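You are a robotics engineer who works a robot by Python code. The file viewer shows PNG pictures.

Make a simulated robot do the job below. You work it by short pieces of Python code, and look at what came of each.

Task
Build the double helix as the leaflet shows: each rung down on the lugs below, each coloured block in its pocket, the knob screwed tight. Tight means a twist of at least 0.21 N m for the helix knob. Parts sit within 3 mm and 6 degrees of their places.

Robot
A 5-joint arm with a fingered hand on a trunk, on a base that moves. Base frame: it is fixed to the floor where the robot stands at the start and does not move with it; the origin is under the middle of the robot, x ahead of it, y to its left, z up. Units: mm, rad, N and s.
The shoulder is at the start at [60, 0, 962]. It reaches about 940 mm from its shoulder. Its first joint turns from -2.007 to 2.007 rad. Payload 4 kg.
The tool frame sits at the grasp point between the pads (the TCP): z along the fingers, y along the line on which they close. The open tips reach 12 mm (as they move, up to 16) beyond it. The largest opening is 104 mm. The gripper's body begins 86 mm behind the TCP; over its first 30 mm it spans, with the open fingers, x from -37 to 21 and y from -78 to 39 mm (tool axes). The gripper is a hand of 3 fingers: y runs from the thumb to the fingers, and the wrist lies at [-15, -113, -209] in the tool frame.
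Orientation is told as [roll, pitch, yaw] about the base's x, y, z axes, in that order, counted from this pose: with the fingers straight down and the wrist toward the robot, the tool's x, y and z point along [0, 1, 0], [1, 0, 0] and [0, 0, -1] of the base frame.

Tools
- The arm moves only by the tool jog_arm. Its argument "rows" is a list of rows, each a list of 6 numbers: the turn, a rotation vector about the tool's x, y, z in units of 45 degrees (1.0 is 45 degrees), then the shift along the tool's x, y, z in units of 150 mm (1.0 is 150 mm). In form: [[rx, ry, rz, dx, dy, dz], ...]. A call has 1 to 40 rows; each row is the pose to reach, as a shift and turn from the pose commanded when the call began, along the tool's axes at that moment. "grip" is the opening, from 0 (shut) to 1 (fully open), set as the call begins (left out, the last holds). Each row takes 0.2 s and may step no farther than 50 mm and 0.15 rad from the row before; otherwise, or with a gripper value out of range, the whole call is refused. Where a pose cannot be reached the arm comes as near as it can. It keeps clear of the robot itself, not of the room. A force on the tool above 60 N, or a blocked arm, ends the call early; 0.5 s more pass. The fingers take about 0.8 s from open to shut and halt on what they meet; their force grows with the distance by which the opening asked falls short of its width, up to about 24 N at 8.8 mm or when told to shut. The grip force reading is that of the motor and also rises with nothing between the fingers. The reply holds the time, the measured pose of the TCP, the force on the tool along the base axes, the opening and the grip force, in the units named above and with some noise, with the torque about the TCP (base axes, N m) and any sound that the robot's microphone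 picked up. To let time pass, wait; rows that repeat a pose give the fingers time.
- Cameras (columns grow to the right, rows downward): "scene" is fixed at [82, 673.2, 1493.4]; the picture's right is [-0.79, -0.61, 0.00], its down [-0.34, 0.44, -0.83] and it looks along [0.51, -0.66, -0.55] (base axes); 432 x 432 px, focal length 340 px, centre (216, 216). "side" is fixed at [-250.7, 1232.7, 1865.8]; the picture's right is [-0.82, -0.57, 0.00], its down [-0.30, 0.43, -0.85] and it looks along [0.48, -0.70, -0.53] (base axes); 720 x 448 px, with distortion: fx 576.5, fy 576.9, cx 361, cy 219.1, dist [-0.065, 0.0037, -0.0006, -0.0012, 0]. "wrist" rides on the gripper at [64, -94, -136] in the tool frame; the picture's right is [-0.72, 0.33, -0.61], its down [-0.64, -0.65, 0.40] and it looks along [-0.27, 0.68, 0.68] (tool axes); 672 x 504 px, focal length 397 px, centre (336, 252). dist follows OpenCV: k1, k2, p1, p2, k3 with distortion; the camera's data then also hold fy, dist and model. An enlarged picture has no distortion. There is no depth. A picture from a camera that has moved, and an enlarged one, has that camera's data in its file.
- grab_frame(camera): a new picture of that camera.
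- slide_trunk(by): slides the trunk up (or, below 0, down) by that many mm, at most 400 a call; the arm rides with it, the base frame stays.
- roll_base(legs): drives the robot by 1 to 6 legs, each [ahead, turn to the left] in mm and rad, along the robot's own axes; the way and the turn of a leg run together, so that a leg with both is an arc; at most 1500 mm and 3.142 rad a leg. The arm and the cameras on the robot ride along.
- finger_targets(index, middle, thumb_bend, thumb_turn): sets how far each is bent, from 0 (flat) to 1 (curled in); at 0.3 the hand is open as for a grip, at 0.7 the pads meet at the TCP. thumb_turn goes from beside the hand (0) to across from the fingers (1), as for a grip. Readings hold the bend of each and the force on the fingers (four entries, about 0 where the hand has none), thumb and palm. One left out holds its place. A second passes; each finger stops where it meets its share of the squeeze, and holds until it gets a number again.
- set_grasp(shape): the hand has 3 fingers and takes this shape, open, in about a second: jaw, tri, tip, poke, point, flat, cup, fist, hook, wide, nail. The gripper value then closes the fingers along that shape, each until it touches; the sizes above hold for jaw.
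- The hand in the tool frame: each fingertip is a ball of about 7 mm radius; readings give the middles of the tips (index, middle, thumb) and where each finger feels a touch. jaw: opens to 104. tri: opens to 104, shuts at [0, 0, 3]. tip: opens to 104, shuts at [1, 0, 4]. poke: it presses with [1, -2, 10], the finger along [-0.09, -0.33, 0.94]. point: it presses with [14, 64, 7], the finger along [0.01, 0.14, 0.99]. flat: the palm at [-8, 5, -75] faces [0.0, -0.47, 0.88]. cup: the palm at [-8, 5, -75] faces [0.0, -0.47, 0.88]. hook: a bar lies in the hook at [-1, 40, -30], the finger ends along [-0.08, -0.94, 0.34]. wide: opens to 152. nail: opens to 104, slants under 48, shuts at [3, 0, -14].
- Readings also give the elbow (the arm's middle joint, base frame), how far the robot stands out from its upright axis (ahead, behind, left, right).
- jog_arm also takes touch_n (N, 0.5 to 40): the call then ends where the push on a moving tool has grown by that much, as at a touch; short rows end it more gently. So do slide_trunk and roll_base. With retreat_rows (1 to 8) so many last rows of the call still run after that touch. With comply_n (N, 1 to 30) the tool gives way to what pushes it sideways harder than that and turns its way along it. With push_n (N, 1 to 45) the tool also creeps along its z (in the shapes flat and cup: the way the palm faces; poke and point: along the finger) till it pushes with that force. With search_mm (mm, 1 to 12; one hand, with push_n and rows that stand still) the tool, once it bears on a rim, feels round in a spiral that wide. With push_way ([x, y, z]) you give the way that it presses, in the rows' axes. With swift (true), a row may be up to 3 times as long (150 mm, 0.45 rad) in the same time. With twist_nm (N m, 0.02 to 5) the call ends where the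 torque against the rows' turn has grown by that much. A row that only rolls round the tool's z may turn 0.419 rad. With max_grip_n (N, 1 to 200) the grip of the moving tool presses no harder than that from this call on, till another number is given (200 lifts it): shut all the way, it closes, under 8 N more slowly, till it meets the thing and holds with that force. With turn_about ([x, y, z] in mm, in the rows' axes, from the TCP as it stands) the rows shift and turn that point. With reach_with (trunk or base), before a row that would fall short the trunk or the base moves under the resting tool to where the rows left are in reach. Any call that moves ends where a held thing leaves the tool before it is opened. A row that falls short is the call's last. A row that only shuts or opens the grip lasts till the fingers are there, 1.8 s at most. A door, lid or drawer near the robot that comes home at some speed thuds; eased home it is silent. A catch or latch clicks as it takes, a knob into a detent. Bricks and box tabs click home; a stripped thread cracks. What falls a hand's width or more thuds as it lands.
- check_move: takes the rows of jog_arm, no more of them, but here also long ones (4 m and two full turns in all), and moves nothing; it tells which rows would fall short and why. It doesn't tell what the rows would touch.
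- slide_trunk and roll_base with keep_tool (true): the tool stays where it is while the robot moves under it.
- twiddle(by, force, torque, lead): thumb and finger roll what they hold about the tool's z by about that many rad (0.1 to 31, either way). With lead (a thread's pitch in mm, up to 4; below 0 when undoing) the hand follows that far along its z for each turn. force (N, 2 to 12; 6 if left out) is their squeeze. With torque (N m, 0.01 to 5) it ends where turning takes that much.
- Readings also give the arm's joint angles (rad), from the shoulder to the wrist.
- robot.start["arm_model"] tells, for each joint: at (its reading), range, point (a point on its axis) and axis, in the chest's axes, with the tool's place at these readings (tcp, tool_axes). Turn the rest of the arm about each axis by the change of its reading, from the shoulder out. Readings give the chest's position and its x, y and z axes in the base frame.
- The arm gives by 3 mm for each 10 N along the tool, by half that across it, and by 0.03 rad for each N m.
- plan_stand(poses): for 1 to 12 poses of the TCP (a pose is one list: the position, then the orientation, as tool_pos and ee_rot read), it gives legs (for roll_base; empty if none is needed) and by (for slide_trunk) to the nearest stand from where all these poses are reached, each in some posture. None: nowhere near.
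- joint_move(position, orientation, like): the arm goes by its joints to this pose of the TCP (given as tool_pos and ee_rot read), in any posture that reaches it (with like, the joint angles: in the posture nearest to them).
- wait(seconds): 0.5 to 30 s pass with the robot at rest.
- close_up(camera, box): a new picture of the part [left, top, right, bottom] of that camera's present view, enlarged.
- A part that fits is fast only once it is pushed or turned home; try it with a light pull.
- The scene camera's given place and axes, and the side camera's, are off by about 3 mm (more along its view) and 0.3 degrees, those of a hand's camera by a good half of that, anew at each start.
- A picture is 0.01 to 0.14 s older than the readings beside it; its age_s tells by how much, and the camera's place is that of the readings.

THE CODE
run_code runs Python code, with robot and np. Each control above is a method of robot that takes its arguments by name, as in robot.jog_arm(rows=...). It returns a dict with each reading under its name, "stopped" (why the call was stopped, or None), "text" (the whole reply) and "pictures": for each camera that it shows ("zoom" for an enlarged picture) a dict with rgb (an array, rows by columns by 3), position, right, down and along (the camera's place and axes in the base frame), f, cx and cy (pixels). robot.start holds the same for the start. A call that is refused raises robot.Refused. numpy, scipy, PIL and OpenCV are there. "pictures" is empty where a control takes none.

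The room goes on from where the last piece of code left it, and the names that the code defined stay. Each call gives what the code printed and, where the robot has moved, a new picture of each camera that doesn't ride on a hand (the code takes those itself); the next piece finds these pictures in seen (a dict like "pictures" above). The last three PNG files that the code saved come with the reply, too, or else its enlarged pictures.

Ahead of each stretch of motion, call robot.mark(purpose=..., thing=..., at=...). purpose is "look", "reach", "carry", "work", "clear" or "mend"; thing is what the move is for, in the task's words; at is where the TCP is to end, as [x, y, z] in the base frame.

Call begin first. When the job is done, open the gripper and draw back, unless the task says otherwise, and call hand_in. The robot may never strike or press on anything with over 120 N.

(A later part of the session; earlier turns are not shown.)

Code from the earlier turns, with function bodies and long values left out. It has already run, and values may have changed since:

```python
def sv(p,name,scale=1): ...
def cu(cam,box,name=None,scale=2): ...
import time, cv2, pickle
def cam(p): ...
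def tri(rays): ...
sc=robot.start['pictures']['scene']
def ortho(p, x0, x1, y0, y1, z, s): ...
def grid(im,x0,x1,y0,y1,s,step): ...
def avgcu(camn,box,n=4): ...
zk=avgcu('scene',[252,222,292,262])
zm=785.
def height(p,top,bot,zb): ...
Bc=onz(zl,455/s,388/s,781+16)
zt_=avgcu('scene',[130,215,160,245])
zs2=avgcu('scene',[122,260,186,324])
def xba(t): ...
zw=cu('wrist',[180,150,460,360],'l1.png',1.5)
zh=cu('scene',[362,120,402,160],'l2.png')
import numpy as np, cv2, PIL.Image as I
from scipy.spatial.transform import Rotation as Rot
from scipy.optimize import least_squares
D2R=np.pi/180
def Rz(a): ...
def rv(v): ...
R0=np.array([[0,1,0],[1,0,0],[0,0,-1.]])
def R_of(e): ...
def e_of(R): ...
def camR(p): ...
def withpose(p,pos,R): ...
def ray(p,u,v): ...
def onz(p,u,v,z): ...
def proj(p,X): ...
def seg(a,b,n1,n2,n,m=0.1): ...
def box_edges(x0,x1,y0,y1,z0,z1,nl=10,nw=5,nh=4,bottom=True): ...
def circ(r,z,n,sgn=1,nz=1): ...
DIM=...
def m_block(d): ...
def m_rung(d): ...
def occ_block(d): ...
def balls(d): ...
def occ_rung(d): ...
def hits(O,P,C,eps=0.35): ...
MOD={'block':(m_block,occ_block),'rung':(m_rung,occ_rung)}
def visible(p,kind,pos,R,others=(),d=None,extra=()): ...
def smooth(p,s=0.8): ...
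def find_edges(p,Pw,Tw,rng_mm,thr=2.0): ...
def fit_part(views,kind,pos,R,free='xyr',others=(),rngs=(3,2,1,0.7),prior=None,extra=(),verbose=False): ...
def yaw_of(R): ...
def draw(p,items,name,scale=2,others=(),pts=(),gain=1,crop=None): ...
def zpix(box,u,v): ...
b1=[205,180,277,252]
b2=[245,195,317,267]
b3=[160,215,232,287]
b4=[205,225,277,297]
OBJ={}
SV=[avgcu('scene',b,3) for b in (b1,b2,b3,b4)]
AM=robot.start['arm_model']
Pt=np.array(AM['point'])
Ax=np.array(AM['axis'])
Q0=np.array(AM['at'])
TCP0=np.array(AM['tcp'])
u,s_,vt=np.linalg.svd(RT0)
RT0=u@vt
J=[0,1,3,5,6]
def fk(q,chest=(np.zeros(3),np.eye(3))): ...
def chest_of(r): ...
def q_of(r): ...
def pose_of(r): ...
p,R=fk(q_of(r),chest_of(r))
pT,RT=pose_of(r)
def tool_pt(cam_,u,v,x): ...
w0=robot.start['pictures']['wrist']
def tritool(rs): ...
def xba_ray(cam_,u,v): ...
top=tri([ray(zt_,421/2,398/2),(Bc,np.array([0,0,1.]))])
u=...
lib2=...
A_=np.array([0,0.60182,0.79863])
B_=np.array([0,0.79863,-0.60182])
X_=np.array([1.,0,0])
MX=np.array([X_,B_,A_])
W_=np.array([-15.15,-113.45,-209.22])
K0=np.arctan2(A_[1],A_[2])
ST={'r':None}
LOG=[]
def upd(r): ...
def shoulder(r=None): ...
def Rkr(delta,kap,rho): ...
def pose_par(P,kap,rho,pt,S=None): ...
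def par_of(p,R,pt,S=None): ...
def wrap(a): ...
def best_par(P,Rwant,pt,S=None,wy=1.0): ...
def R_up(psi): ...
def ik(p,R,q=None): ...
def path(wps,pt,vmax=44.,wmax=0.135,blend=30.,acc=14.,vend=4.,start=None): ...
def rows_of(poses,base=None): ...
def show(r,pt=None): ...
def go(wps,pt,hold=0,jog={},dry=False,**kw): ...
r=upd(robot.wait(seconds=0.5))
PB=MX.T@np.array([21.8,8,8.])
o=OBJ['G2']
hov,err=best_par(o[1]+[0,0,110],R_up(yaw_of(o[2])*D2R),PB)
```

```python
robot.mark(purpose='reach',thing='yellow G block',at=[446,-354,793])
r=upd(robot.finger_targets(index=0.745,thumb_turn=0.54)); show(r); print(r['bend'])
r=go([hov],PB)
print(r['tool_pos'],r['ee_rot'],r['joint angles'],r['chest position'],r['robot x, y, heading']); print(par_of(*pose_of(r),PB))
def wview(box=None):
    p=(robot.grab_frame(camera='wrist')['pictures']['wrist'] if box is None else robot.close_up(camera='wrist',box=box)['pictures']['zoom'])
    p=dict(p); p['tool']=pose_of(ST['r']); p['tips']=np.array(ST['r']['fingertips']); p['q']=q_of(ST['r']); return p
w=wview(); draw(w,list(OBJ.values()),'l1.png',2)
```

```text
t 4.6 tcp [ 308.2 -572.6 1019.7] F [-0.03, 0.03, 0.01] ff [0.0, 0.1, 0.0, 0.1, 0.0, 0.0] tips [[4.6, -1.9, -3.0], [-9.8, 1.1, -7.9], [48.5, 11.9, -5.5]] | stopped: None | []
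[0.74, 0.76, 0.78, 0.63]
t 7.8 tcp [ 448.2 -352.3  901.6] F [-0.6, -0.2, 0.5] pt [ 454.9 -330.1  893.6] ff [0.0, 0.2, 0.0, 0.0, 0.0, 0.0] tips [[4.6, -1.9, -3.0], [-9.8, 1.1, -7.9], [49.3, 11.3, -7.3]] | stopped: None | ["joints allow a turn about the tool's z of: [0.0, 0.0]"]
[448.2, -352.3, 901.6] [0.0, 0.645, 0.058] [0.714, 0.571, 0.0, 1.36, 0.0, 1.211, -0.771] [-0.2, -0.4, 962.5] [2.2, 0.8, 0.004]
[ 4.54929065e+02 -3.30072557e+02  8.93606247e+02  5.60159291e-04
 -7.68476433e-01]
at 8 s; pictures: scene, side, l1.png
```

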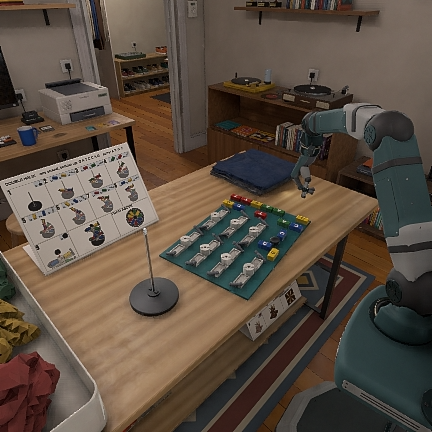

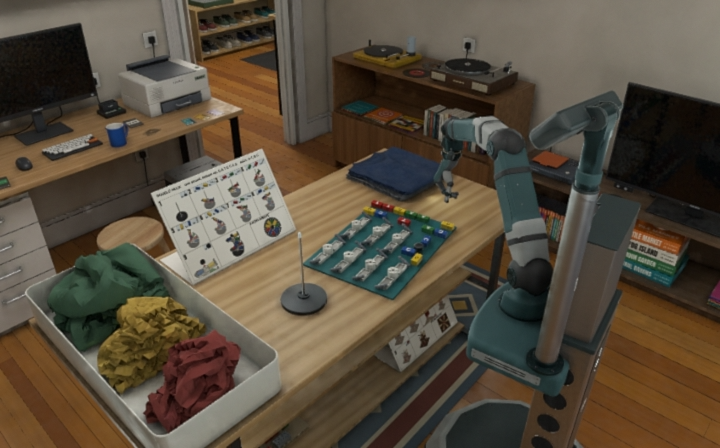

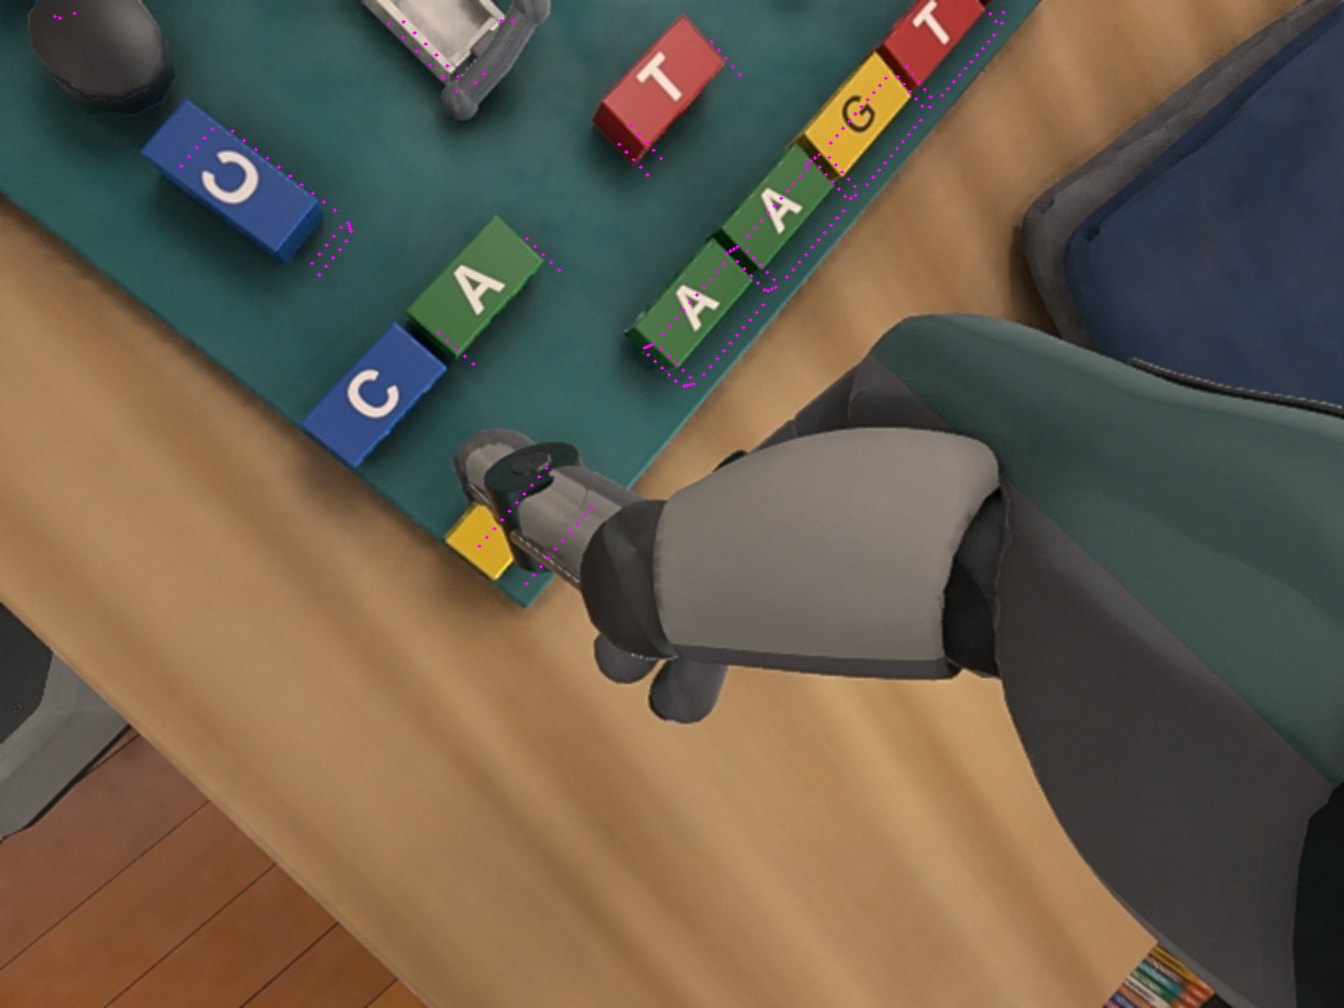

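```python
lib3=r'''
def visible(p,kind,pos,R,others=(),d=None,extra=()):
    d=d or DIM; E=MOD[kind][0](d); C=np.array(p['position']); Cl=R.T@(C-pos)
    v=Cl-E[:,:3]; v/=np.linalg.norm(v,axis=1,keepdims=True)
    f1=(v*E[:,6:9]).sum(1); f2=(v*E[:,9:12]).sum(1)
    ok=((f1>0.12)|(f2>0.12))&~(((f1>0.01)&(f1<0.1))|((f2>0.01)&(f2<0.1)))
    if p.get('cam')=='wrist': ok&=~((E[:,11]<-0.5)&(f1<0.25))
    ok&=~hits(MOD[kind][1](d),E[:,:3],Cl)
    Pw=E[:,:3]@R.T+pos
    uv=proj(p,Pw); H,W=p['rgb'].shape[:2]
    ok&=(uv[:,0]>6)&(uv[:,0]<W-6)&(uv[:,1]>6)&(uv[:,1]<H-6)&((Pw-C)@np.array(p['along'])>20)
    if not ok.any(): return E,ok
    for k2,p2,R2 in others:
        if np.linalg.norm(p2-pos)<140: ok&=~hits(MOD[k2][1](d),(Pw-p2)@R2,R2.T@(C-p2),0.0)
    if 'tool' in p: ok&=~hits(hand_occ(p),Pw,C)
    if len(extra): ok&=~hits(extra,Pw,C)
    return E,ok
def hand_occ(p):
    """rough spheres for the hand, to leave out the edges that it hides"""
    if '_occ' in p: return p['_occ']
    tp,R=p['tool']; T=p['tips']; S=[]
    def chain(a,b,r0,r1,n): S.extend([(a+(b-a)*t,r0+(r1-r0)*t) for t in np.linspace(0,1,n)])
    base=np.array([8,-36,-96.]); v=T[2]-base; L=np.linalg.norm(v); u=v/L
    out=np.array([0,-1,0.])-u*(-u[1]); out/=np.linalg.norm(out)
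    mcp=base+v*0.46+out*11; ip=base+v*0.77+out*9
    chain(base,mcp,19,13,8); chain(mcp,ip,12,10.5,6); chain(ip,T[2],10.5,8.3,6)
    for i,x in ((0,8),(1,-12)):
        k=np.array([x,26,-66.]); v=T[i]-k; L=np.linalg.norm(v); o=np.array([0,v[2],-v[1]])/L; h=np.sqrt(max(82**2-L*L,0))/2
        pip=k+v*0.42+o*h*0.85; dip=k+v*0.78+o*h*0.62
        chain(k,pip,12,10,6); chain(pip,dip,10,9,5); chain(dip,T[i],9,8.3,5)
    chain(np.array([-4,15,-78.]),np.array([-8,-50,-120.]),28,33,8); chain(np.array([-8,-50,-120.]),W_,33,42,6)
    p['_occ']=[('sph',tp+R@c,r) for c,r in S]; return p['_occ']
CAL={'scene':np.zeros(6),'wrist':np.zeros(6),'side':np.zeros(6)}
def corr(p,c=None):
    c=CAL[p['cam']] if c is None else c
    if '_raw' not in p: p['_raw']=(np.array(p['position'],float),camR(p))
    pos,R=p['_raw']; return withpose(p,pos+R@c[:3],R@rv(c[3:]*D2R))
def bundle(views,rngs=(1.5,1.0,0.7),dims=(),verbose=True):
    """views carry 'objs' (keys of the parts on the mat that stood as in OBJ)"""
    global zm
    keys=sorted({k for p in views for k in p['objs']}); cams=sorted({p['cam'] for p in views})
    sig={'scene':[2,2,4,.25,.25,.25],'side':[2,2,4,.25,.25,.25],'wrist':[1.2,1.2,2.2,.15,.15,.15]}
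    poses=sorted({p['pid'] for p in views if p['cam']=='wrist'})
    for p in views: smooth(p)
    dv=np.zeros(6*len(poses))
    for rg in rngs:
        x0=np.r_[zm,np.concatenate([CAL[c] for c in cams]),[DIM[k] for k in dims],dv,np.concatenate([[*OBJ[k][1][:2],yaw_of(OBJ[k][2])] for k in keys])]
        i1=1+6*len(cams); i2=i1+len(dims); i3=i2+len(dv)
        def camx(p,x):
            c=x[1+6*cams.index(p['cam']):][:6]
            if p['cam']=='wrist': c=c+x[i2+6*poses.index(p['pid']):][:6]
            return corr(p,c)
        obs=[]
        for vi,p in enumerate(views):
            pc=camx(p,x0); L=[]
            for k in p['objs']:
                kind,pos,R=OBJ[k]; E,ok=visible(pc,kind,pos,R,[OBJ[j] for j in p['objs'] if j!=k]); idx=np.where(ok)[0]
                if len(idx)<6: continue
                q,n,ok,w,ppm=find_edges(pc,E[idx,:3]@R.T+pos,E[idx,3:6]@R.T,rg)
                L.append((np.full(ok.sum(),keys.index(k)),idx[ok]+(0 if kind=='block' else len(m_block(DIM))),q[ok],n[ok],w[ok]/ppm*min(1,ppm/2.5)))
            if L: obs.append((p,*[np.concatenate(z) for z in zip(*L)]))
        cache={}
        def res(x,split=False):
            kd=tuple(x[i1:i2])
            if kd not in cache: d=dict(DIM); d.update(zip(dims,kd)); cache[kd]=np.r_[m_block(d),m_rung(d)][:,:3]
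            E=cache[kd]; O=x[i3:].reshape(-1,3); out=[]
            for p,ki,ei,q,n,w in obs:
                P=E[ei]; o=O[ki]; c,s=np.cos(o[:,2]*D2R),np.sin(o[:,2]*D2R)
                Pw=np.stack([c*P[:,0]-s*P[:,1]+o[:,0],s*P[:,0]+c*P[:,1]+o[:,1],P[:,2]+x[0]],1)
                out.append(((proj(camx(p,x),Pw)-q)*n).sum(1)*w)
            if split: return out
            r=np.concatenate(out); f=max(0.12,rg*0.2); r=np.sign(r)*f*np.sqrt(np.log1p((r/f)**2))/0.35
            return np.r_[r,np.concatenate([x[1+6*i:7+6*i]/sig[c] for i,c in enumerate(cams)]),x[i2:i3]/np.tile([.2,.2,.2,.04,.04,.04],len(poses)),(x[i3:]-x0[i3:])/20,(x[i1:i2]-x0[i1:i2])/2]
        s=least_squares(res,x0,x_scale='jac',max_nfev=25); x=s.x; zm=x[0]
        for i,c in enumerate(cams): CAL[c]=x[1+6*i:7+6*i].copy()
        DIM.update(zip(dims,x[i1:i2])); dv=x[i2:i3]
        for k,o in zip(keys,x[i3:].reshape(-1,3)): OBJ[k][1]=np.r_[o[:2],zm]; OBJ[k][2]=Rz(o[2]*D2R)
    if verbose:
        sd=np.sqrt(np.diag(np.linalg.pinv(s.jac.T@s.jac)))
        print('zm %.2f +- %.2f'%(zm,sd[0]),{c:CAL[c].round(2).tolist() for c in cams},'sd',sd[1:i1].round(2),{k:round(DIM[k],2) for k in dims})
        print('per pose',dv.reshape(-1,6).round(2).tolist()); print([(o[0]['cam'],len(r),round(float(np.median(np.abs(r))),3)) for o,r in zip(obs,res(x,True))])
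def wview(box=None):
    p=(robot.grab_frame(camera='wrist')['pictures']['wrist'] if box is None else robot.close_up(camera='wrist',box=box)['pictures']['zoom'])
    p=dict(p); p['tool']=pose_of(ST['r']); p['tips']=np.array(ST['r']['fingertips']); p['q']=q_of(ST['r']); p['cam']='wrist'; p['pid']=ST['r']['t']; p['objs']=list(ONMAT); return p
def wtiles(): return [wview([x,y,x+336,y+252]) for x in (0,336) for y in (0,252)]
'''
open('lib3.py','w').write(lib3); exec(lib3)
ONMAT=list(OBJ)
for p in SV: p['cam']='scene'; p['objs']=list(OBJ)
w=wview()
# first association by hand-picked top centres
pick={'C2':(374,393),'A3':(476,286),'A2':(696,305),'A1':(783,206),'G1':(858,113),'T3':(661,76),'C3':(229,178)}
zs_=[]
for k,(u,v) in pick.items():
    X,e=tri([ray(w,u/2,v/2),(sc['position'],(lambda d:d/np.linalg.norm(d))(OBJ[k][1]+[0,0,17]-sc['position']))]); print(k,(X-OBJ[k][1]-[0,0,17]).round(1),e); zs_.append(X-OBJ[k][1]-[0,0,17])
```

```text
C2 [-2.1  8.2  5.8] [1.04, 1.04]
A3 [-3.3  7.8  5.7] [0.12, 0.12]
A2 [-3.8  8.6  6. ] [0.19, 0.19]
A1 [-3.8  8.4  6. ] [0.51, 0.51]
G1 [-6.  10.1  6.8] [0.33, 0.33]
T3 [-5.5 10.2  7.5] [0.02, 0.02]
C3 [-3.3  7.6  5.9] [0.05, 0.05]
at 8 s; pictures: none, as the robot has not moved
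```

```python
d=np.mean(zs_,0); zm=785+d[2]
for k,o in OBJ.items():
    C=np.array(sc['position']); X=o[1]+[0,0,12]; X=C+(X-C)*(zm+12-C[2])/(X[2]-C[2]); o[1]=np.r_[X[:2],zm]
WV=wtiles()
t0=time.time(); bundle(SV+WV,rngs=(3,2,1.2,0.8),dims=()); print(time.time()-t0)
bundle(SV+WV,rngs=(0.8,0.6),dims=('L','W','H','pw','r0','r1','ph','hr','hh','hole','wall'))
for k,o in OBJ.items(): print(k,o[1].round(1),round(yaw_of(o[2]),1))
draw(corr(w),list(OBJ.values()),'l1.png',2);
zh=avgcu('scene',[285,160,325,200]); sv(zh,'l2.png',2)
```

```text
zm 790.52 +- 1.72 {'scene': [-0.96, 3.22, 0.58, 0.12, -0.0, -0.19], 'wrist': [0.83, 0.47, -2.55, -0.05, 0.08, -0.02]} sd [1.66 1.44 1.8  0.05 0.08 0.07 1.08 1.1  1.79 0.13 0.11 0.11] {}
per pose [[0.02, 0.01, -0.02, -0.0, 0.01, -0.0]]
[('scene', 864, 0.08), ('scene', 731, 0.086), ('scene', 426, 0.079), ('scene', 558, 0.078), ('wrist', 107, 0.069), ('wrist', 6, 0.084), ('wrist', 76, 0.045)]
8.310659170150757
zm 787.57 +- 2.14 {'scene': [0.33, 0.18, -0.23, -0.1, -0.11, 0.04], 'wrist': [0.08, -0.11, -0.11, -0.03, 0.02, 0.06]} sd [1.72 1.59 3.68 0.06 0.09 0.08 1.12 1.12 1.86 0.13 0.11 0.11] {'L': np.float64(42.07), 'W': np.float64(20.22), 'H': np.float64(17.03), 'pw': np.float64(13.35), 'r0': np.float64(17.22), 'r1': np.float64(65.79), 'ph': np.float64(10.59), 'hr': np.float64(15.95), 'hh': np.float64(27.78), 'hole': np.float64(4.11), 'wall': np.float64(2.92)}
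per pose [[0.0, -0.0, -0.0, -0.0, 0.0, 0.0]]
[('scene', 868, 0.046), ('scene', 738, 0.064), ('scene', 428, 0.029), ('scene', 564, 0.033), ('wrist', 108, 0.087), ('wrist', 6, 0.004), ('wrist', 76, 0.044)]
T1 [ 733.  -309.1  787.6] 2.4
T2 [ 686.6 -311.4  787.6] 2.6
G1 [ 639.6 -313.9  787.6] 2.9
A1 [ 592.7 -316.2  787.6] 2.7
A2 [ 546.  -318.6  787.6] 2.9
G2 [ 452.1 -323.5  787.6] 2.9
G3 [ 730.5 -253.2  787.6] 3.3
C1 [ 684.  -255.7  787.6] 2.9
T3 [ 590.1 -260.5  787.6] 2.8
A3 [ 496.3 -265.6  787.6] 1.9
C2 [ 449.4 -267.6  787.6] 3.0
C3 [ 467.6 -197.8  787.6] 97.9
C4 [ 484.9 -113.9  787.6] 8.1
G4 [441.3 -90.7 787.6] 95.4
R1 [460.6  20.9 787.6] 92.9
R2 [540.3  25.  787.6] 92.8
R3 [620.   29.  787.6] 92.8
R4 [699.7  33.  787.6] 92.9
R5 [ 548.8 -146.5  787.6] 92.9
R6 [ 625.7 -145.4  787.6] 92.8
R7 [ 708.2 -138.4  787.6] 92.9
at 8 s; pictures: l1.png, l2.png
```

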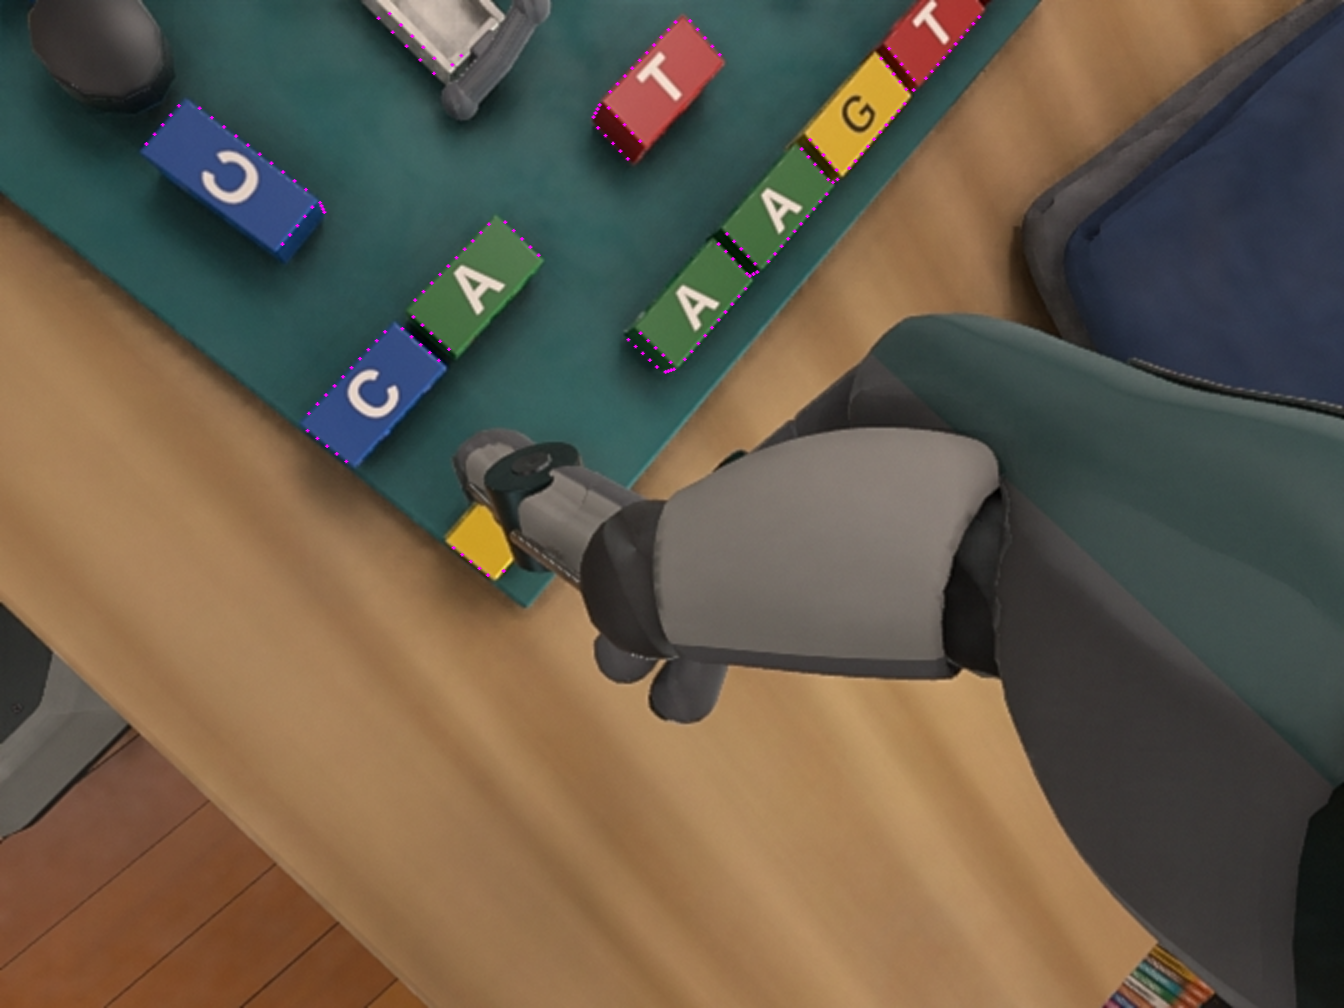

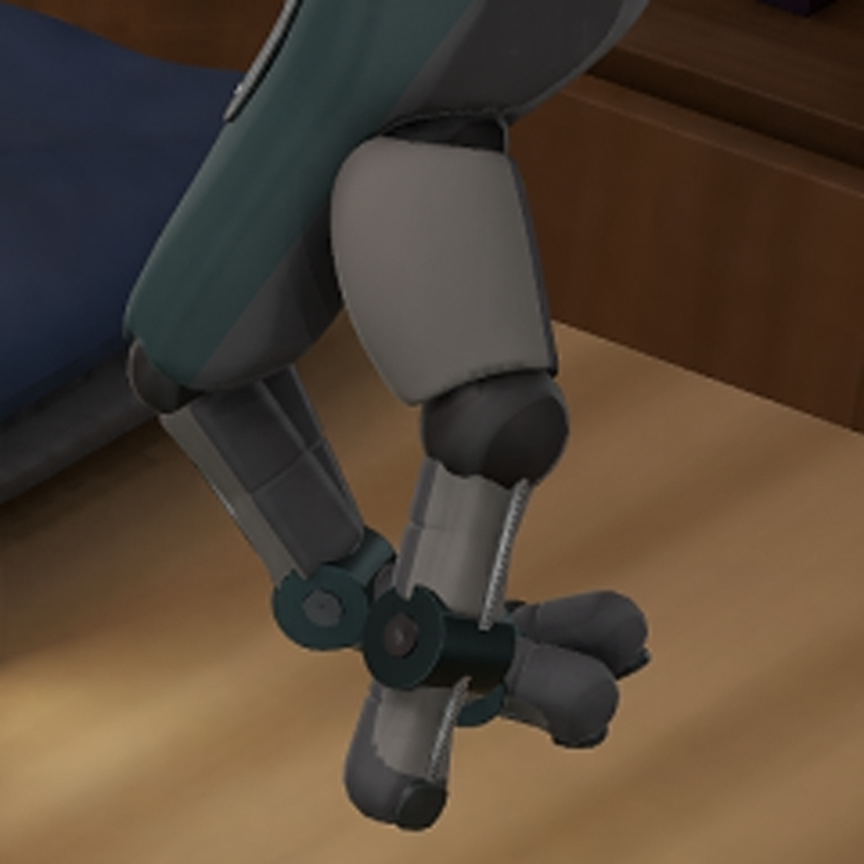

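```python
PB=MX.T@np.array([23.5,8,8.5])
o=OBJ['G2']
tg,err=best_par(o[1]+[0,0,28],R_up(yaw_of(o[2])*D2R),PB)
r=go([tg],PB); print(tg,par_of(*pose_of(r),PB))
WV+=wtiles(); w=wview()
bundle(SV+WV,rngs=(1.5,0.8,0.6))
print(OBJ['G2'][1],yaw_of(OBJ['G2'][2]))
p,R=pose_of(r)
draw(corr(w),list(OBJ.values()),'l1.png',2,pts=[p+R@np.array(t) for t in r['fingertips']]);
zh=avgcu('scene',[282,186,322,226]); zh['cam']='scene'; draw(corr(zh),[OBJ['G2']],'l2.png',2,pts=[p+R@np.array(t) for t in r['fingertips']]);
```

```text
t 9.3 tcp [ 442.4 -349.7  824.9] F [-0.7, 0.1, -0.3] pt [ 449.2 -325.8  816.4] ff [0.0, 0.2, 0.0, 0.1, 0.0, 0.0] tips [[4.6, -1.9, -3.0], [-9.8, 1.1, -7.9], [49.3, 11.3, -7.3]] | stopped: None | ["joints allow a turn about the tool's z of: [0.0, 0.0]"]
[ 4.52082533e+02 -3.23516989e+02  8.15571461e+02 -1.85661029e-14
 -7.57971676e-01] [ 4.49224748e+02 -3.25825167e+02  8.16419742e+02 -2.70808975e-03
 -7.62455819e-01]
zm 787.45 +- 1.70 {'scene': [0.34, -0.5, 0.55, -0.1, -0.11, 0.04], 'wrist': [-0.15, -0.04, 0.34, -0.02, 0.21, 0.06]} sd [1.64 1.42 1.77 0.04 0.08 0.07 1.08 1.09 1.79 0.12 0.1  0.1 ] {}
per pose [[0.25, -0.01, 0.05, -0.01, 0.04, 0.04], [-0.26, 0.01, -0.04, 0.01, -0.03, -0.03]]
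[('scene', 869, 0.047), ('scene', 740, 0.063), ('scene', 428, 0.029), ('scene', 564, 0.033), ('wrist', 108, 0.091), ('wrist', 76, 0.045), ('wrist', 76, 0.099), ('wrist', 7, 0.357), ('wrist', 106, 0.098)]
[ 452.79127373 -324.58377712  787.44596725] 3.339337566913239
at 9 s; pictures: scene, side, l1.png, l2.png
```

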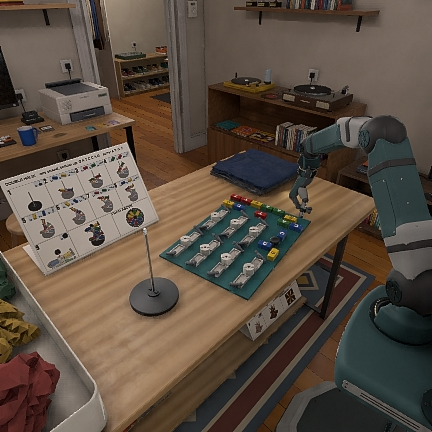

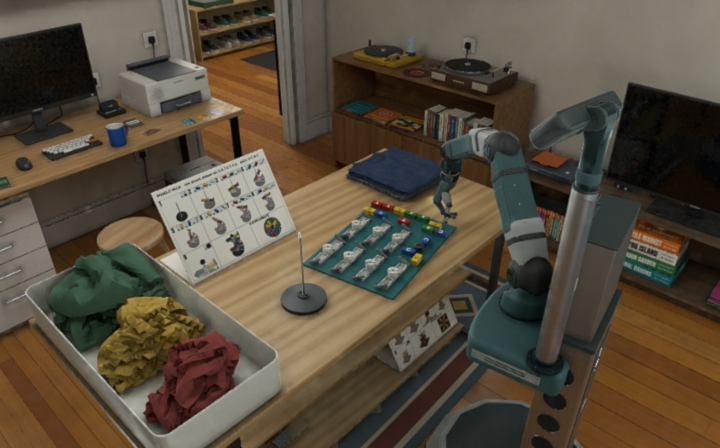

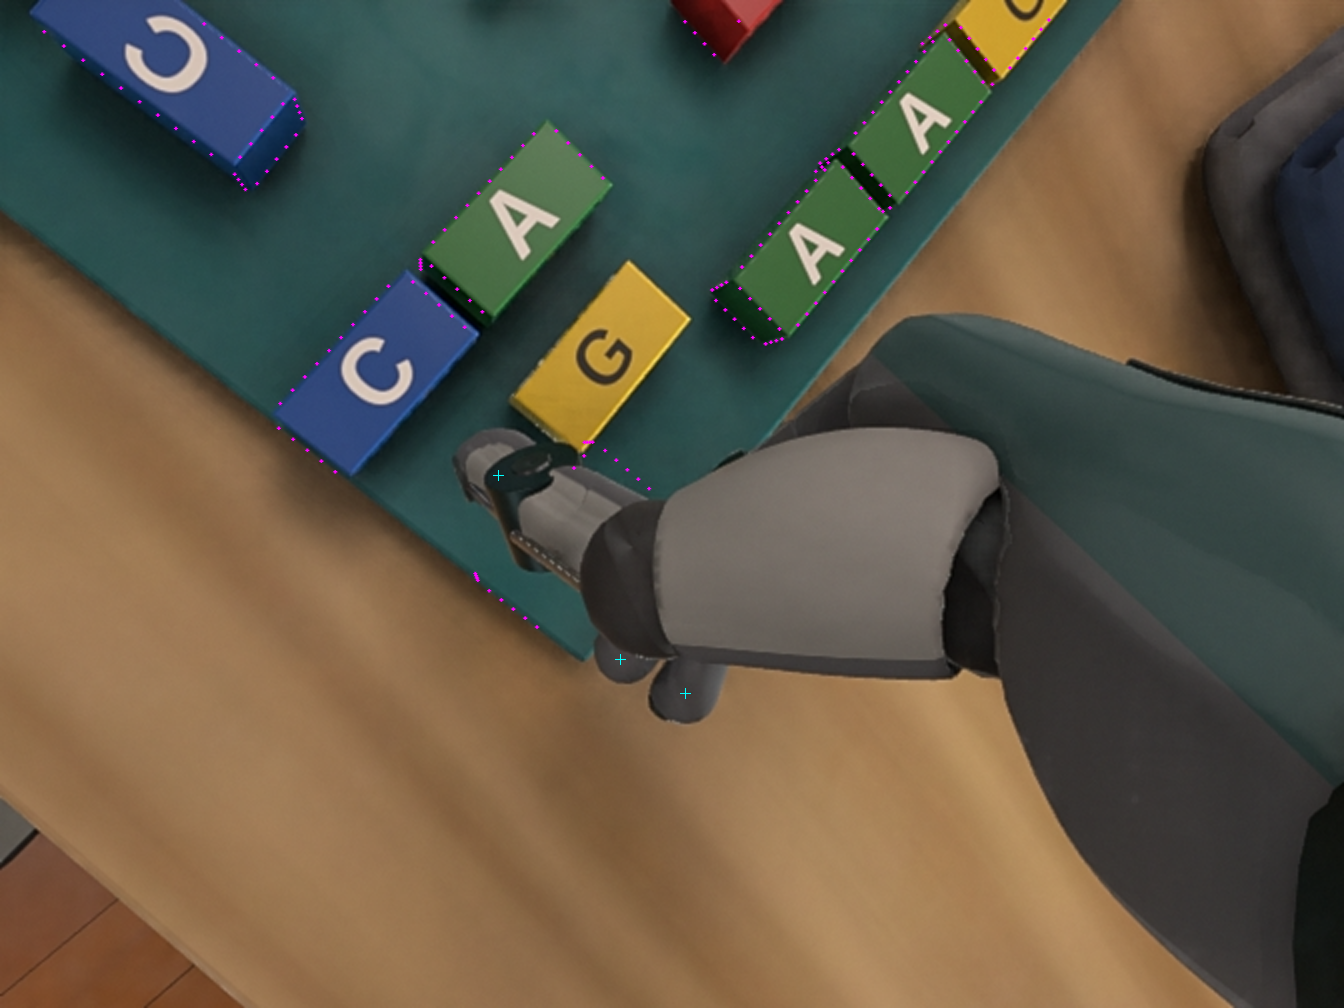

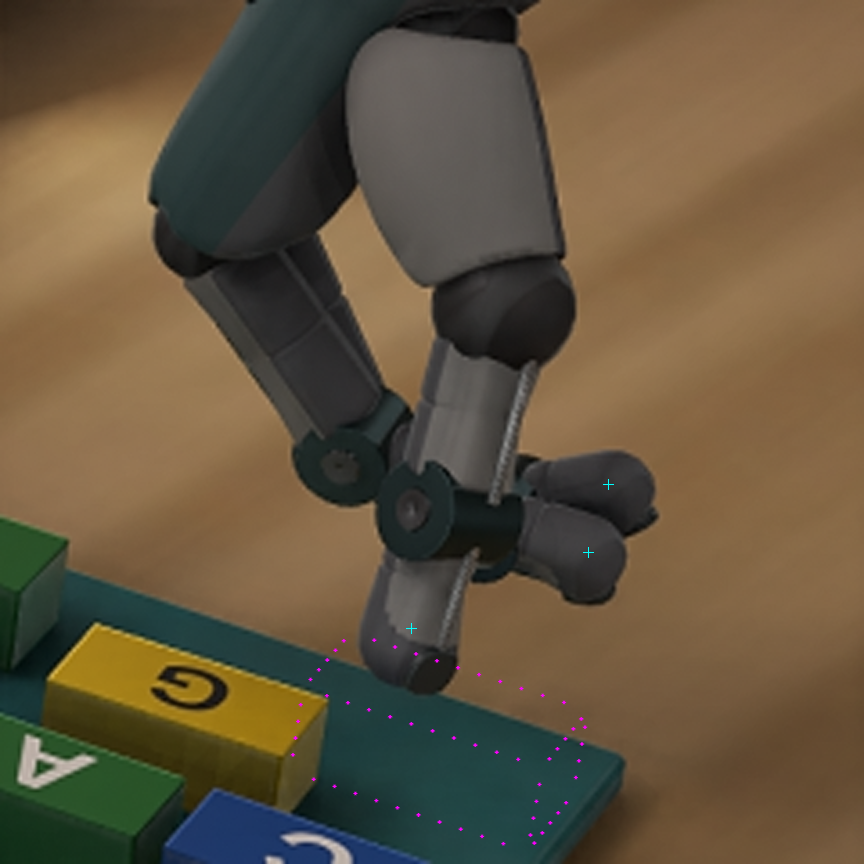

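```python
for p in SV+WV: p['objs']=[k for k in p['objs'] if k!='G2']
def sview(box,n=2):
    z=avgcu('scene',box,n); z['cam']='scene'; z['objs']=list(ONMAT); z['tool']=pose_of(ST['r']); z['tips']=np.array(ST['r']['fingertips']); return z
def sbox(X,size=40,cam_=None):
    u,v=proj(sc,X); u=int(np.clip(round(u-size/2),0,432-size)); v=int(np.clip(round(v-size/2),0,432-size)); return [u,v,u+size,v+size]
bundle(SV+WV,rngs=(1.0,0.6))
wc=corr(w); X=onz(wc,601/2,357/2,zm+17); a=onz(wc,546/2,426/2,zm+17); b=onz(wc,660/2,290/2,zm+17)
s1=sview(sbox(X))
pos,R,inf=fit_part([corr(q) for q in WV[-4:]+[s1]],'block',np.r_[X[:2],zm],Rz(np.arctan2(*(b-a)[1::-1])),others=[v for k,v in OBJ.items() if k!='G2'])
OBJ['G2'][1:]=[pos,R]; print(pos,yaw_of(R),inf)
S2=[corr(sview(b)) for b in (b1,b2,b3,b4)]
for k,o in OBJ.items():
    pos,R,inf=fit_part(S2,o[0],o[1],o[2],others=[v for kk,v in OBJ.items() if kk!=k],rngs=(1.5,0.7)); print(k,o[1].round(1),round(yaw_of(o[2]),1),inf)
draw(S2[1],list(OBJ.values()),'l1.png',2);
```

```text
zm 787.40 +- 1.71 {'scene': [0.43, -0.4, 0.62, -0.09, -0.12, 0.06], 'wrist': [-0.12, -0.07, 0.25, -0.02, 0.22, 0.07]} sd [1.64 1.43 1.78 0.05 0.08 0.07 1.08 1.09 1.79 0.12 0.1  0.1 ] {}
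per pose [[0.25, -0.01, 0.03, -0.01, 0.04, 0.03], [-0.26, 0.0, -0.03, 0.01, -0.03, -0.03]]
[('scene', 869, 0.047), ('scene', 683, 0.062), ('scene', 428, 0.029), ('scene', 564, 0.032), ('wrist', 108, 0.078), ('wrist', 76, 0.045), ('wrist', 72, 0.104), ('wrist', 107, 0.085)]
[ 488.65396324 -301.26678485  787.40254473] 4.209994564030823 {'n': 57, 'med': 0.092, 'inl': 0.89, 'dx': array([ 0.02, -0.7 ,  0.68])}
T1 [ 734.  -310.3  787.4] 2.4 {'n': 51, 'med': 0.118, 'inl': 0.8, 'dx': array([-0.02, -0.  , -0.02])}
T2 [ 687.6 -312.6  787.4] 2.7 {'n': 77, 'med': 0.068, 'inl': 0.9, 'dx': array([ 0.02, -0.05, -0.17])}
G1 [ 640.6 -315.   787.4] 3.1 {'n': 104, 'med': 0.13, 'inl': 0.87, 'dx': array([ 0.05, -0.19, -0.18])}
A1 [ 593.7 -317.3  787.4] 2.9 {'n': 106, 'med': 0.12, 'inl': 0.82, 'dx': array([-0.06,  0.01, -0.23])}
A2 [ 547.  -319.6  787.4] 2.7 {'n': 73, 'med': 0.16, 'inl': 0.75, 'dx': array([-0.53, -0.05,  0.35])}
G2 [ 488.7 -301.3  787.4] 4.2 {'n': 43, 'med': 0.09, 'inl': 0.98, 'dx': array([ 0.06, -0.24,  0.37])}
G3 [ 731.5 -254.4  787.4] 3.2 {'n': 45, 'med': 0.087, 'inl': 0.84, 'dx': array([-0.01,  0.01,  0.02])}
C1 [ 684.9 -256.9  787.4] 2.9 {'n': 50, 'med': 0.088, 'inl': 0.96, 'dx': array([ 0.02,  0.03, -0.02])}
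T3 [ 591.2 -261.8  787.4] 2.1 {'n': 102, 'med': 0.161, 'inl': 0.82, 'dx': array([-0.04,  0.16, -0.01])}
A3 [ 497.3 -266.7  787.4] 2.7 {'n': 55, 'med': 0.149, 'inl': 0.89, 'dx': array([-0.07,  0.47, -0.12])}
C2 [ 449.9 -268.5  787.4] 2.9 {'n': 57, 'med': 0.095, 'inl': 0.89, 'dx': array([ 0.1 , -0.16,  0.31])}
C3 [ 468.5 -198.9  787.4] 98.0 {'n': 54, 'med': 0.1, 'inl': 0.96, 'dx': array([ 0.09, -0.23, -0.07])}
C4 [ 485.8 -115.   787.4] 8.1 {'n': 170, 'med': 0.116, 'inl': 0.97, 'dx': array([-0.01, -0.  , -0.03])}
G4 [442.2 -91.7 787.4] 95.4 {'n': 106, 'med': 0.035, 'inl': 0.92, 'dx': array([-0.  ,  0.  , -0.01])}
R1 [461.5  19.9 787.4] 92.8 {'n': 169, 'med': 0.036, 'inl': 0.99, 'dx': array([-0., -0., -0.])}
R2 [541.2  23.9 787.4] 92.8 {'n': 225, 'med': 0.043, 'inl': 0.99, 'dx': array([ 0.,  0., -0.])}
R3 [621.   27.9 787.4] 92.8 {'n': 240, 'med': 0.038, 'inl': 0.97, 'dx': array([ 0., -0., -0.])}
R4 [700.7  31.9 787.4] 92.9 {'n': 126, 'med': 0.047, 'inl': 0.98, 'dx': array([-0.,  0.,  0.])}
R5 [ 549.8 -147.6  787.4] 92.9 {'n': 336, 'med': 0.055, 'inl': 0.99, 'dx': array([-0.  , -0.  , -0.01])}
R6 [ 626.7 -146.5  787.4] 92.8 {'n': 204, 'med': 0.051, 'inl': 0.99, 'dx': array([ 0., -0., -0.])}
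R7 [ 709.3 -139.6  787.4] 92.9 {'n': 191, 'med': 0.045, 'inl': 0.97, 'dx': array([-0.,  0.,  0.])}
at 9 s; pictures: l1.png
```

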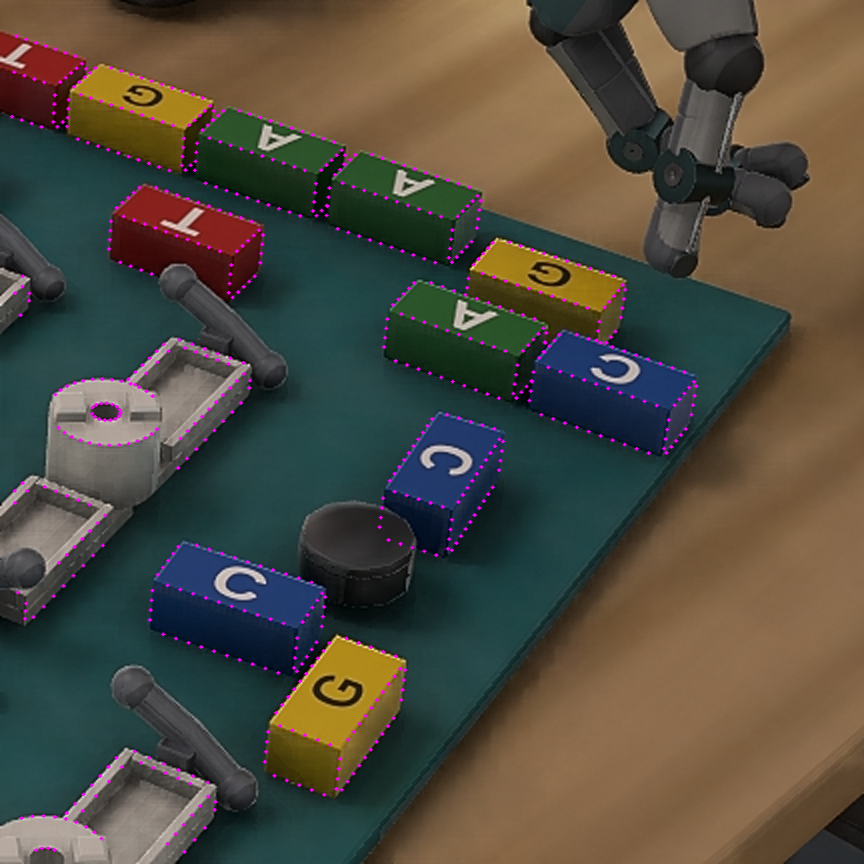

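```python
pT,RT=pose_of(ST['r']); zc=corr(zh)
for nm,(u,v,x) in {'PIP':(340,466,17.5),'DIP':(484,545,15.5),'MCP':(188,240,10),'tip':(585,560,4.6),'thumb':(410,640,49.3)}.items():
    o,d=xba_ray(zc,u/2,v/2); print(nm,(o+d*(x-o[0])/d[0]).round(1))
print('thumb IP disc',tritool([ray(wc,532/2,464/2),ray(zc,412/2,510/2)]))
print('thumb MCP',tritool([ray(wc,665/2,578/2),ray(zc,505/2,300/2)]))
print('ppm',2*zc['f']/((pT-zc['position'])@zc['along']))
sk=sview(sbox([471,-152,800],24)); skc=corr(sk); sv(sk,'l1.png',2); print(skc['f'])
```

```text
PIP [ 17.5  38.2 -12.5]
DIP [15.5 12.5 -5.1]
MCP [ 10.   72.7 -41.2]
tip [ 4.6 -1.4 -1.4]
thumb [49.3 11.3 -5.1]
thumb IP disc (array([ 48.1,  15.3, -28.2]), [0.51, 0.51])
thumb MCP (array([ 26.8,  12.9, -58. ]), [0.78, 0.78])
ppm 5.978484504800672
5437.7
at 9 s; pictures: l1.png
```

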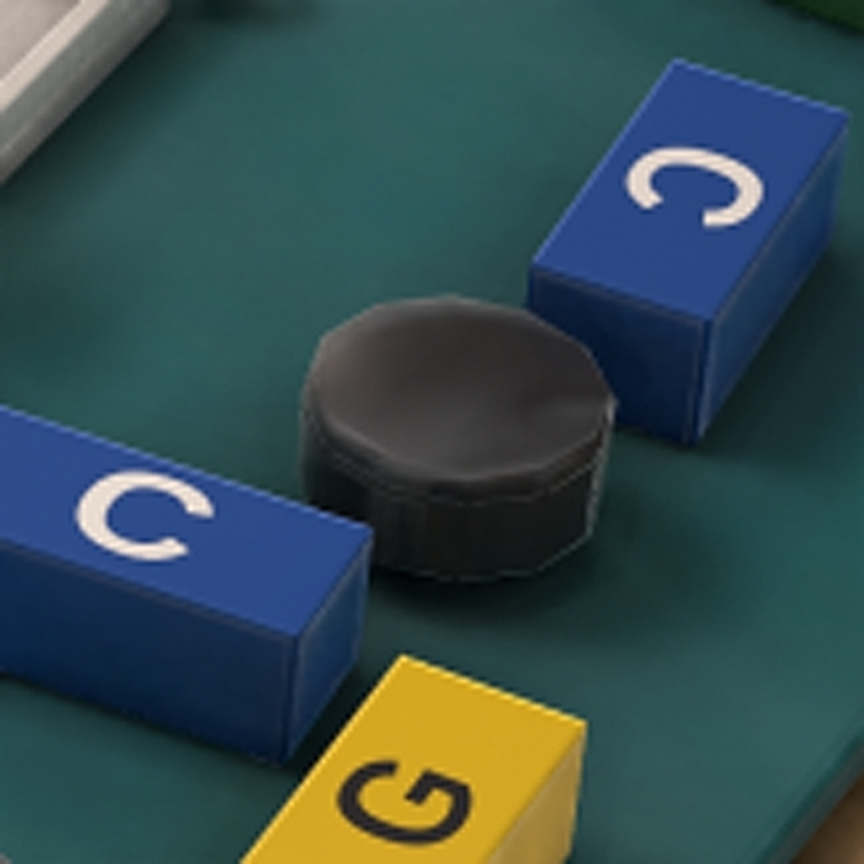

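```python
lib4=r'''
def chain(a,b,r0,r1,n): return [np.r_[np.array(a)+(np.array(b,float)-a)*t,r0+(r1-r0)*t] for t in np.linspace(0,1,n)]
def side_hand(tx=49.3):
    k=(tx-39.5)/9.8; tip=np.array([tx,6.2+5.1*k,-4.3-3*k]); ip=tip+[-8.5,-3,-23]
    S=chain((4.6,-1.9,-3),(5.7,13,-5),7.2,7.8,5)+chain((5.7,13,-5),(7.6,38,-12.5),7.8,8.5,7)+chain((7.6,38,-12.5),(10,72,-41),8.5,10,8)
    S+=chain((-9.8,1.1,-7.9),(-10.3,16,-7.5),7.2,7.8,5)+chain((-10.3,16,-7.5),(-11,40,-14),7.8,8.5,7)+chain((-11,40,-14),(-12,72,-41),8.5,10,8)
    S+=chain(tip,ip,7.8,9,6)+chain(ip,(27,12,-58),9,12,6)
    S=np.array(S); S[:,:3]=S[:,:3]@MX; return S
def sdist(O,P):
    d=np.full(len(P),1e9)
    for o in O:
        if o[0]=='box':
            q=np.maximum(o[1]-P,P-o[2]); e=np.linalg.norm(np.maximum(q,0),axis=1)+np.minimum(q.max(1),0)
        elif o[0]=='sph': e=np.linalg.norm(P-o[1],axis=1)-o[2]+0.8
        else:
            q=np.stack([np.linalg.norm(P[:,:2],axis=1)-o[1],np.maximum(o[2]-P[:,2],P[:,2]-o[3])],1); e=np.linalg.norm(np.maximum(q,0),axis=1)+np.minimum(q.max(1),0)
        d=np.minimum(d,e)
    return d
MOD['knob']=(None,lambda d:[('cyl',16.3,0,16.)])
def clearance(S,p,R,objs):
    P=S[:,:3]@R.T+p; out={}
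    for k,(kind,pos,Ro) in objs.items():
        if np.linalg.norm(pos-p)<220:
            d=sdist(MOD[kind][1](DIM),(P-pos)@Ro)-S[:,3]; out[k]=(round(float(d.min()),1),int(d.argmin()))
    return dict(sorted(out.items(),key=lambda kv:kv[1])[:3])
def near_objs(): return {**{k:OBJ[k] for k in ONMAT},'knob':KNOB}
SKEW=5*D2R
def side_grasp(k,flip,bc=9.,xc=24.4,ab=8.5):
    o=OBJ[k]; psi=yaw_of(o[2])*D2R+np.pi*flip-SKEW; pt=MX.T@np.array([xc+(bc-9)*0.09,bc,ab]); R=R_up(psi)
    return o[1],R,pt
'''
open('lib4.py','w').write(lib4); exec(lib4)
X=onz(skc,460/2,390/2,zm+16); KNOB=['knob',np.r_[X[:2],zm],np.eye(3)]; print(KNOB[1])
for k in ONMAT:
    if OBJ[k][0]!='block': continue
    for flip in (0,1):
        P,R,pt=side_grasp(k,flip); par,err=best_par(P,R,pt); p=P-R@pt
        print(k,flip,'rho %.0f'%np.degrees(par[4]),'wrist dist %.0f'%np.linalg.norm(p+R@W_-shoulder()),clearance(side_hand(),p,R,near_objs()))
```

```text
[ 471.17926902 -154.32796457  787.40254473]
T1 0 rho -24 wrist dist 785 {'T1': (0.9, 8), 'T2': (8.1, 0), 'G3': (13.5, 40)}
T1 1 rho 160 wrist dist 706 {'C1': (0.8, 31), 'T1': (0.9, 8), 'G3': (0.9, 29)}
T2 0 rho -26 wrist dist 745 {'T2': (0.9, 8), 'T1': (1.6, 10), 'G1': (8.7, 0)}
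T2 1 rho 158 wrist dist 665 {'T2': (0.9, 8), 'C1': (0.9, 29), 'G1': (1.6, 11)}
G1 0 rho -28 wrist dist 705 {'G1': (0.9, 8), 'T2': (1.5, 11), 'A1': (8.9, 0)}
G1 1 rho 156 wrist dist 623 {'T3': (0.7, 31), 'G1': (0.9, 8), 'A1': (1.2, 11)}
A1 0 rho -30 wrist dist 667 {'A1': (0.9, 8), 'G1': (1.3, 11), 'A2': (8.6, 0)}
A1 1 rho 154 wrist dist 583 {'A1': (0.9, 8), 'T3': (1.0, 29), 'A2': (1.5, 10)}
A2 0 rho -33 wrist dist 629 {'A2': (0.9, 8), 'A1': (1.5, 10), 'T3': (22.1, 40)}
A2 1 rho 151 wrist dist 544 {'G2': (0.3, 13), 'A3': (0.4, 31), 'A2': (0.9, 8)}
G2 0 rho -36 wrist dist 572 {'A3': (-8.5, 40), 'A2': (0.1, 13), 'G2': (0.9, 8)}
G2 1 rho 148 wrist dist 485 {'A3': (-8.8, 24), 'C2': (-5.9, 28), 'G2': (0.9, 8)}
G3 0 rho -21 wrist dist 759 {'G3': (0.9, 8), 'T1': (1.4, 29), 'C1': (8.5, 0)}
G3 1 rho 163 wrist dist 684 {'R7': (-6.0, 28), 'G3': (0.9, 8), 'C1': (1.4, 10)}
C1 0 rho -22 wrist dist 718 {'T1': (0.8, 31), 'C1': (0.9, 8), 'T2': (1.0, 29)}
C1 1 rho 162 wrist dist 642 {'R6': (-9.3, 34), 'C1': (0.9, 8), 'R7': (2.4, 20)}
T3 0 rho -26 wrist dist 636 {'A1': (0.5, 29), 'G1': (0.6, 31), 'T3': (0.9, 8)}
T3 1 rho 159 wrist dist 557 {'R5': (-7.8, 31), 'T3': (0.9, 8), 'R6': (6.0, 20)}
A3 0 rho -31 wrist dist 559 {'G2': (-8.8, 24), 'A2': (0.4, 31), 'A3': (0.9, 8)}
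A3 1 rho 154 wrist dist 475 {'G2': (-8.6, 40), 'A3': (0.9, 8), 'C2': (1.0, 11)}
C2 0 rho -35 wrist dist 521 {'G2': (-5.9, 28), 'C2': (0.9, 8), 'A3': (0.9, 11)}
C2 1 rho 150 wrist dist 436 {'C2': (0.9, 8), 'C3': (6.4, 20), 'A3': (9.4, 0)}
C3 0 rho -114 wrist dist 483 {'knob': (-2.6, 11), 'C3': (0.9, 8), 'C4': (21.2, 17)}
C3 1 rho 56 wrist dist 440 {'C3': (0.9, 8), 'C2': (12.7, 35), 'knob': (18.2, 0)}
C4 0 rho -22 wrist dist 484 {'knob': (-7.1, 21), 'R5': (-2.7, 35), 'C4': (0.9, 8)}
C4 1 rho 166 wrist dist 411 {'knob': (-4.3, 40), 'G4': (-3.6, 11), 'C4': (0.9, 8)}
G4 0 rho -99 wrist dist 432 {'R1': (-8.6, 34), 'C4': (-1.5, 0), 'G4': (0.9, 8)}
G4 1 rho 71 wrist dist 369 {'G4': (0.9, 8), 'C4': (5.7, 40), 'R1': (26.7, 0)}
at 9 s; pictures: none, as the robot has not moved
```

```python
P,R,PB=side_grasp('C2',1); tg,err=best_par(P+[0,0,26],R,PB)
robot.mark(purpose='reach',thing='blue C block',at=[float(v) for v in P-R@PB])
cur=par_of(*pose_of(ST['r']),PB); mid=(cur+tg)/2; mid[2]+=18
r=go([mid,tg],PB,blend=200); print(tg,par_of(*pose_of(r),PB))
WV+=wtiles(); w=wview()
draw(corr(w),[OBJ[k] for k in ONMAT],'l1.png',2);
```

```text
t 15.2 tcp [ 461.4 -244.7  822.2] F [0.2, 0.4, 0.4] pt [ 451.6 -268.8  813.7] ff [0.0, 0.0, 0.1, 0.1, 0.0, 0.0] tips [[4.6, -1.9, -3.0], [-9.8, 1.1, -7.9], [49.3, 11.3, -7.3]] | stopped: None | ["joints allow a turn about the tool's z of: [0.0, 0.0]"]
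[ 4.49923550e+02 -2.68495943e+02  8.13402545e+02  2.66790319e-13
  2.62066304e+00] [ 4.51603327e+02 -2.68798848e+02  8.13721777e+02  6.98145767e-03
  2.62067047e+00]
at 15 s; pictures: scene, side, l1.png
```

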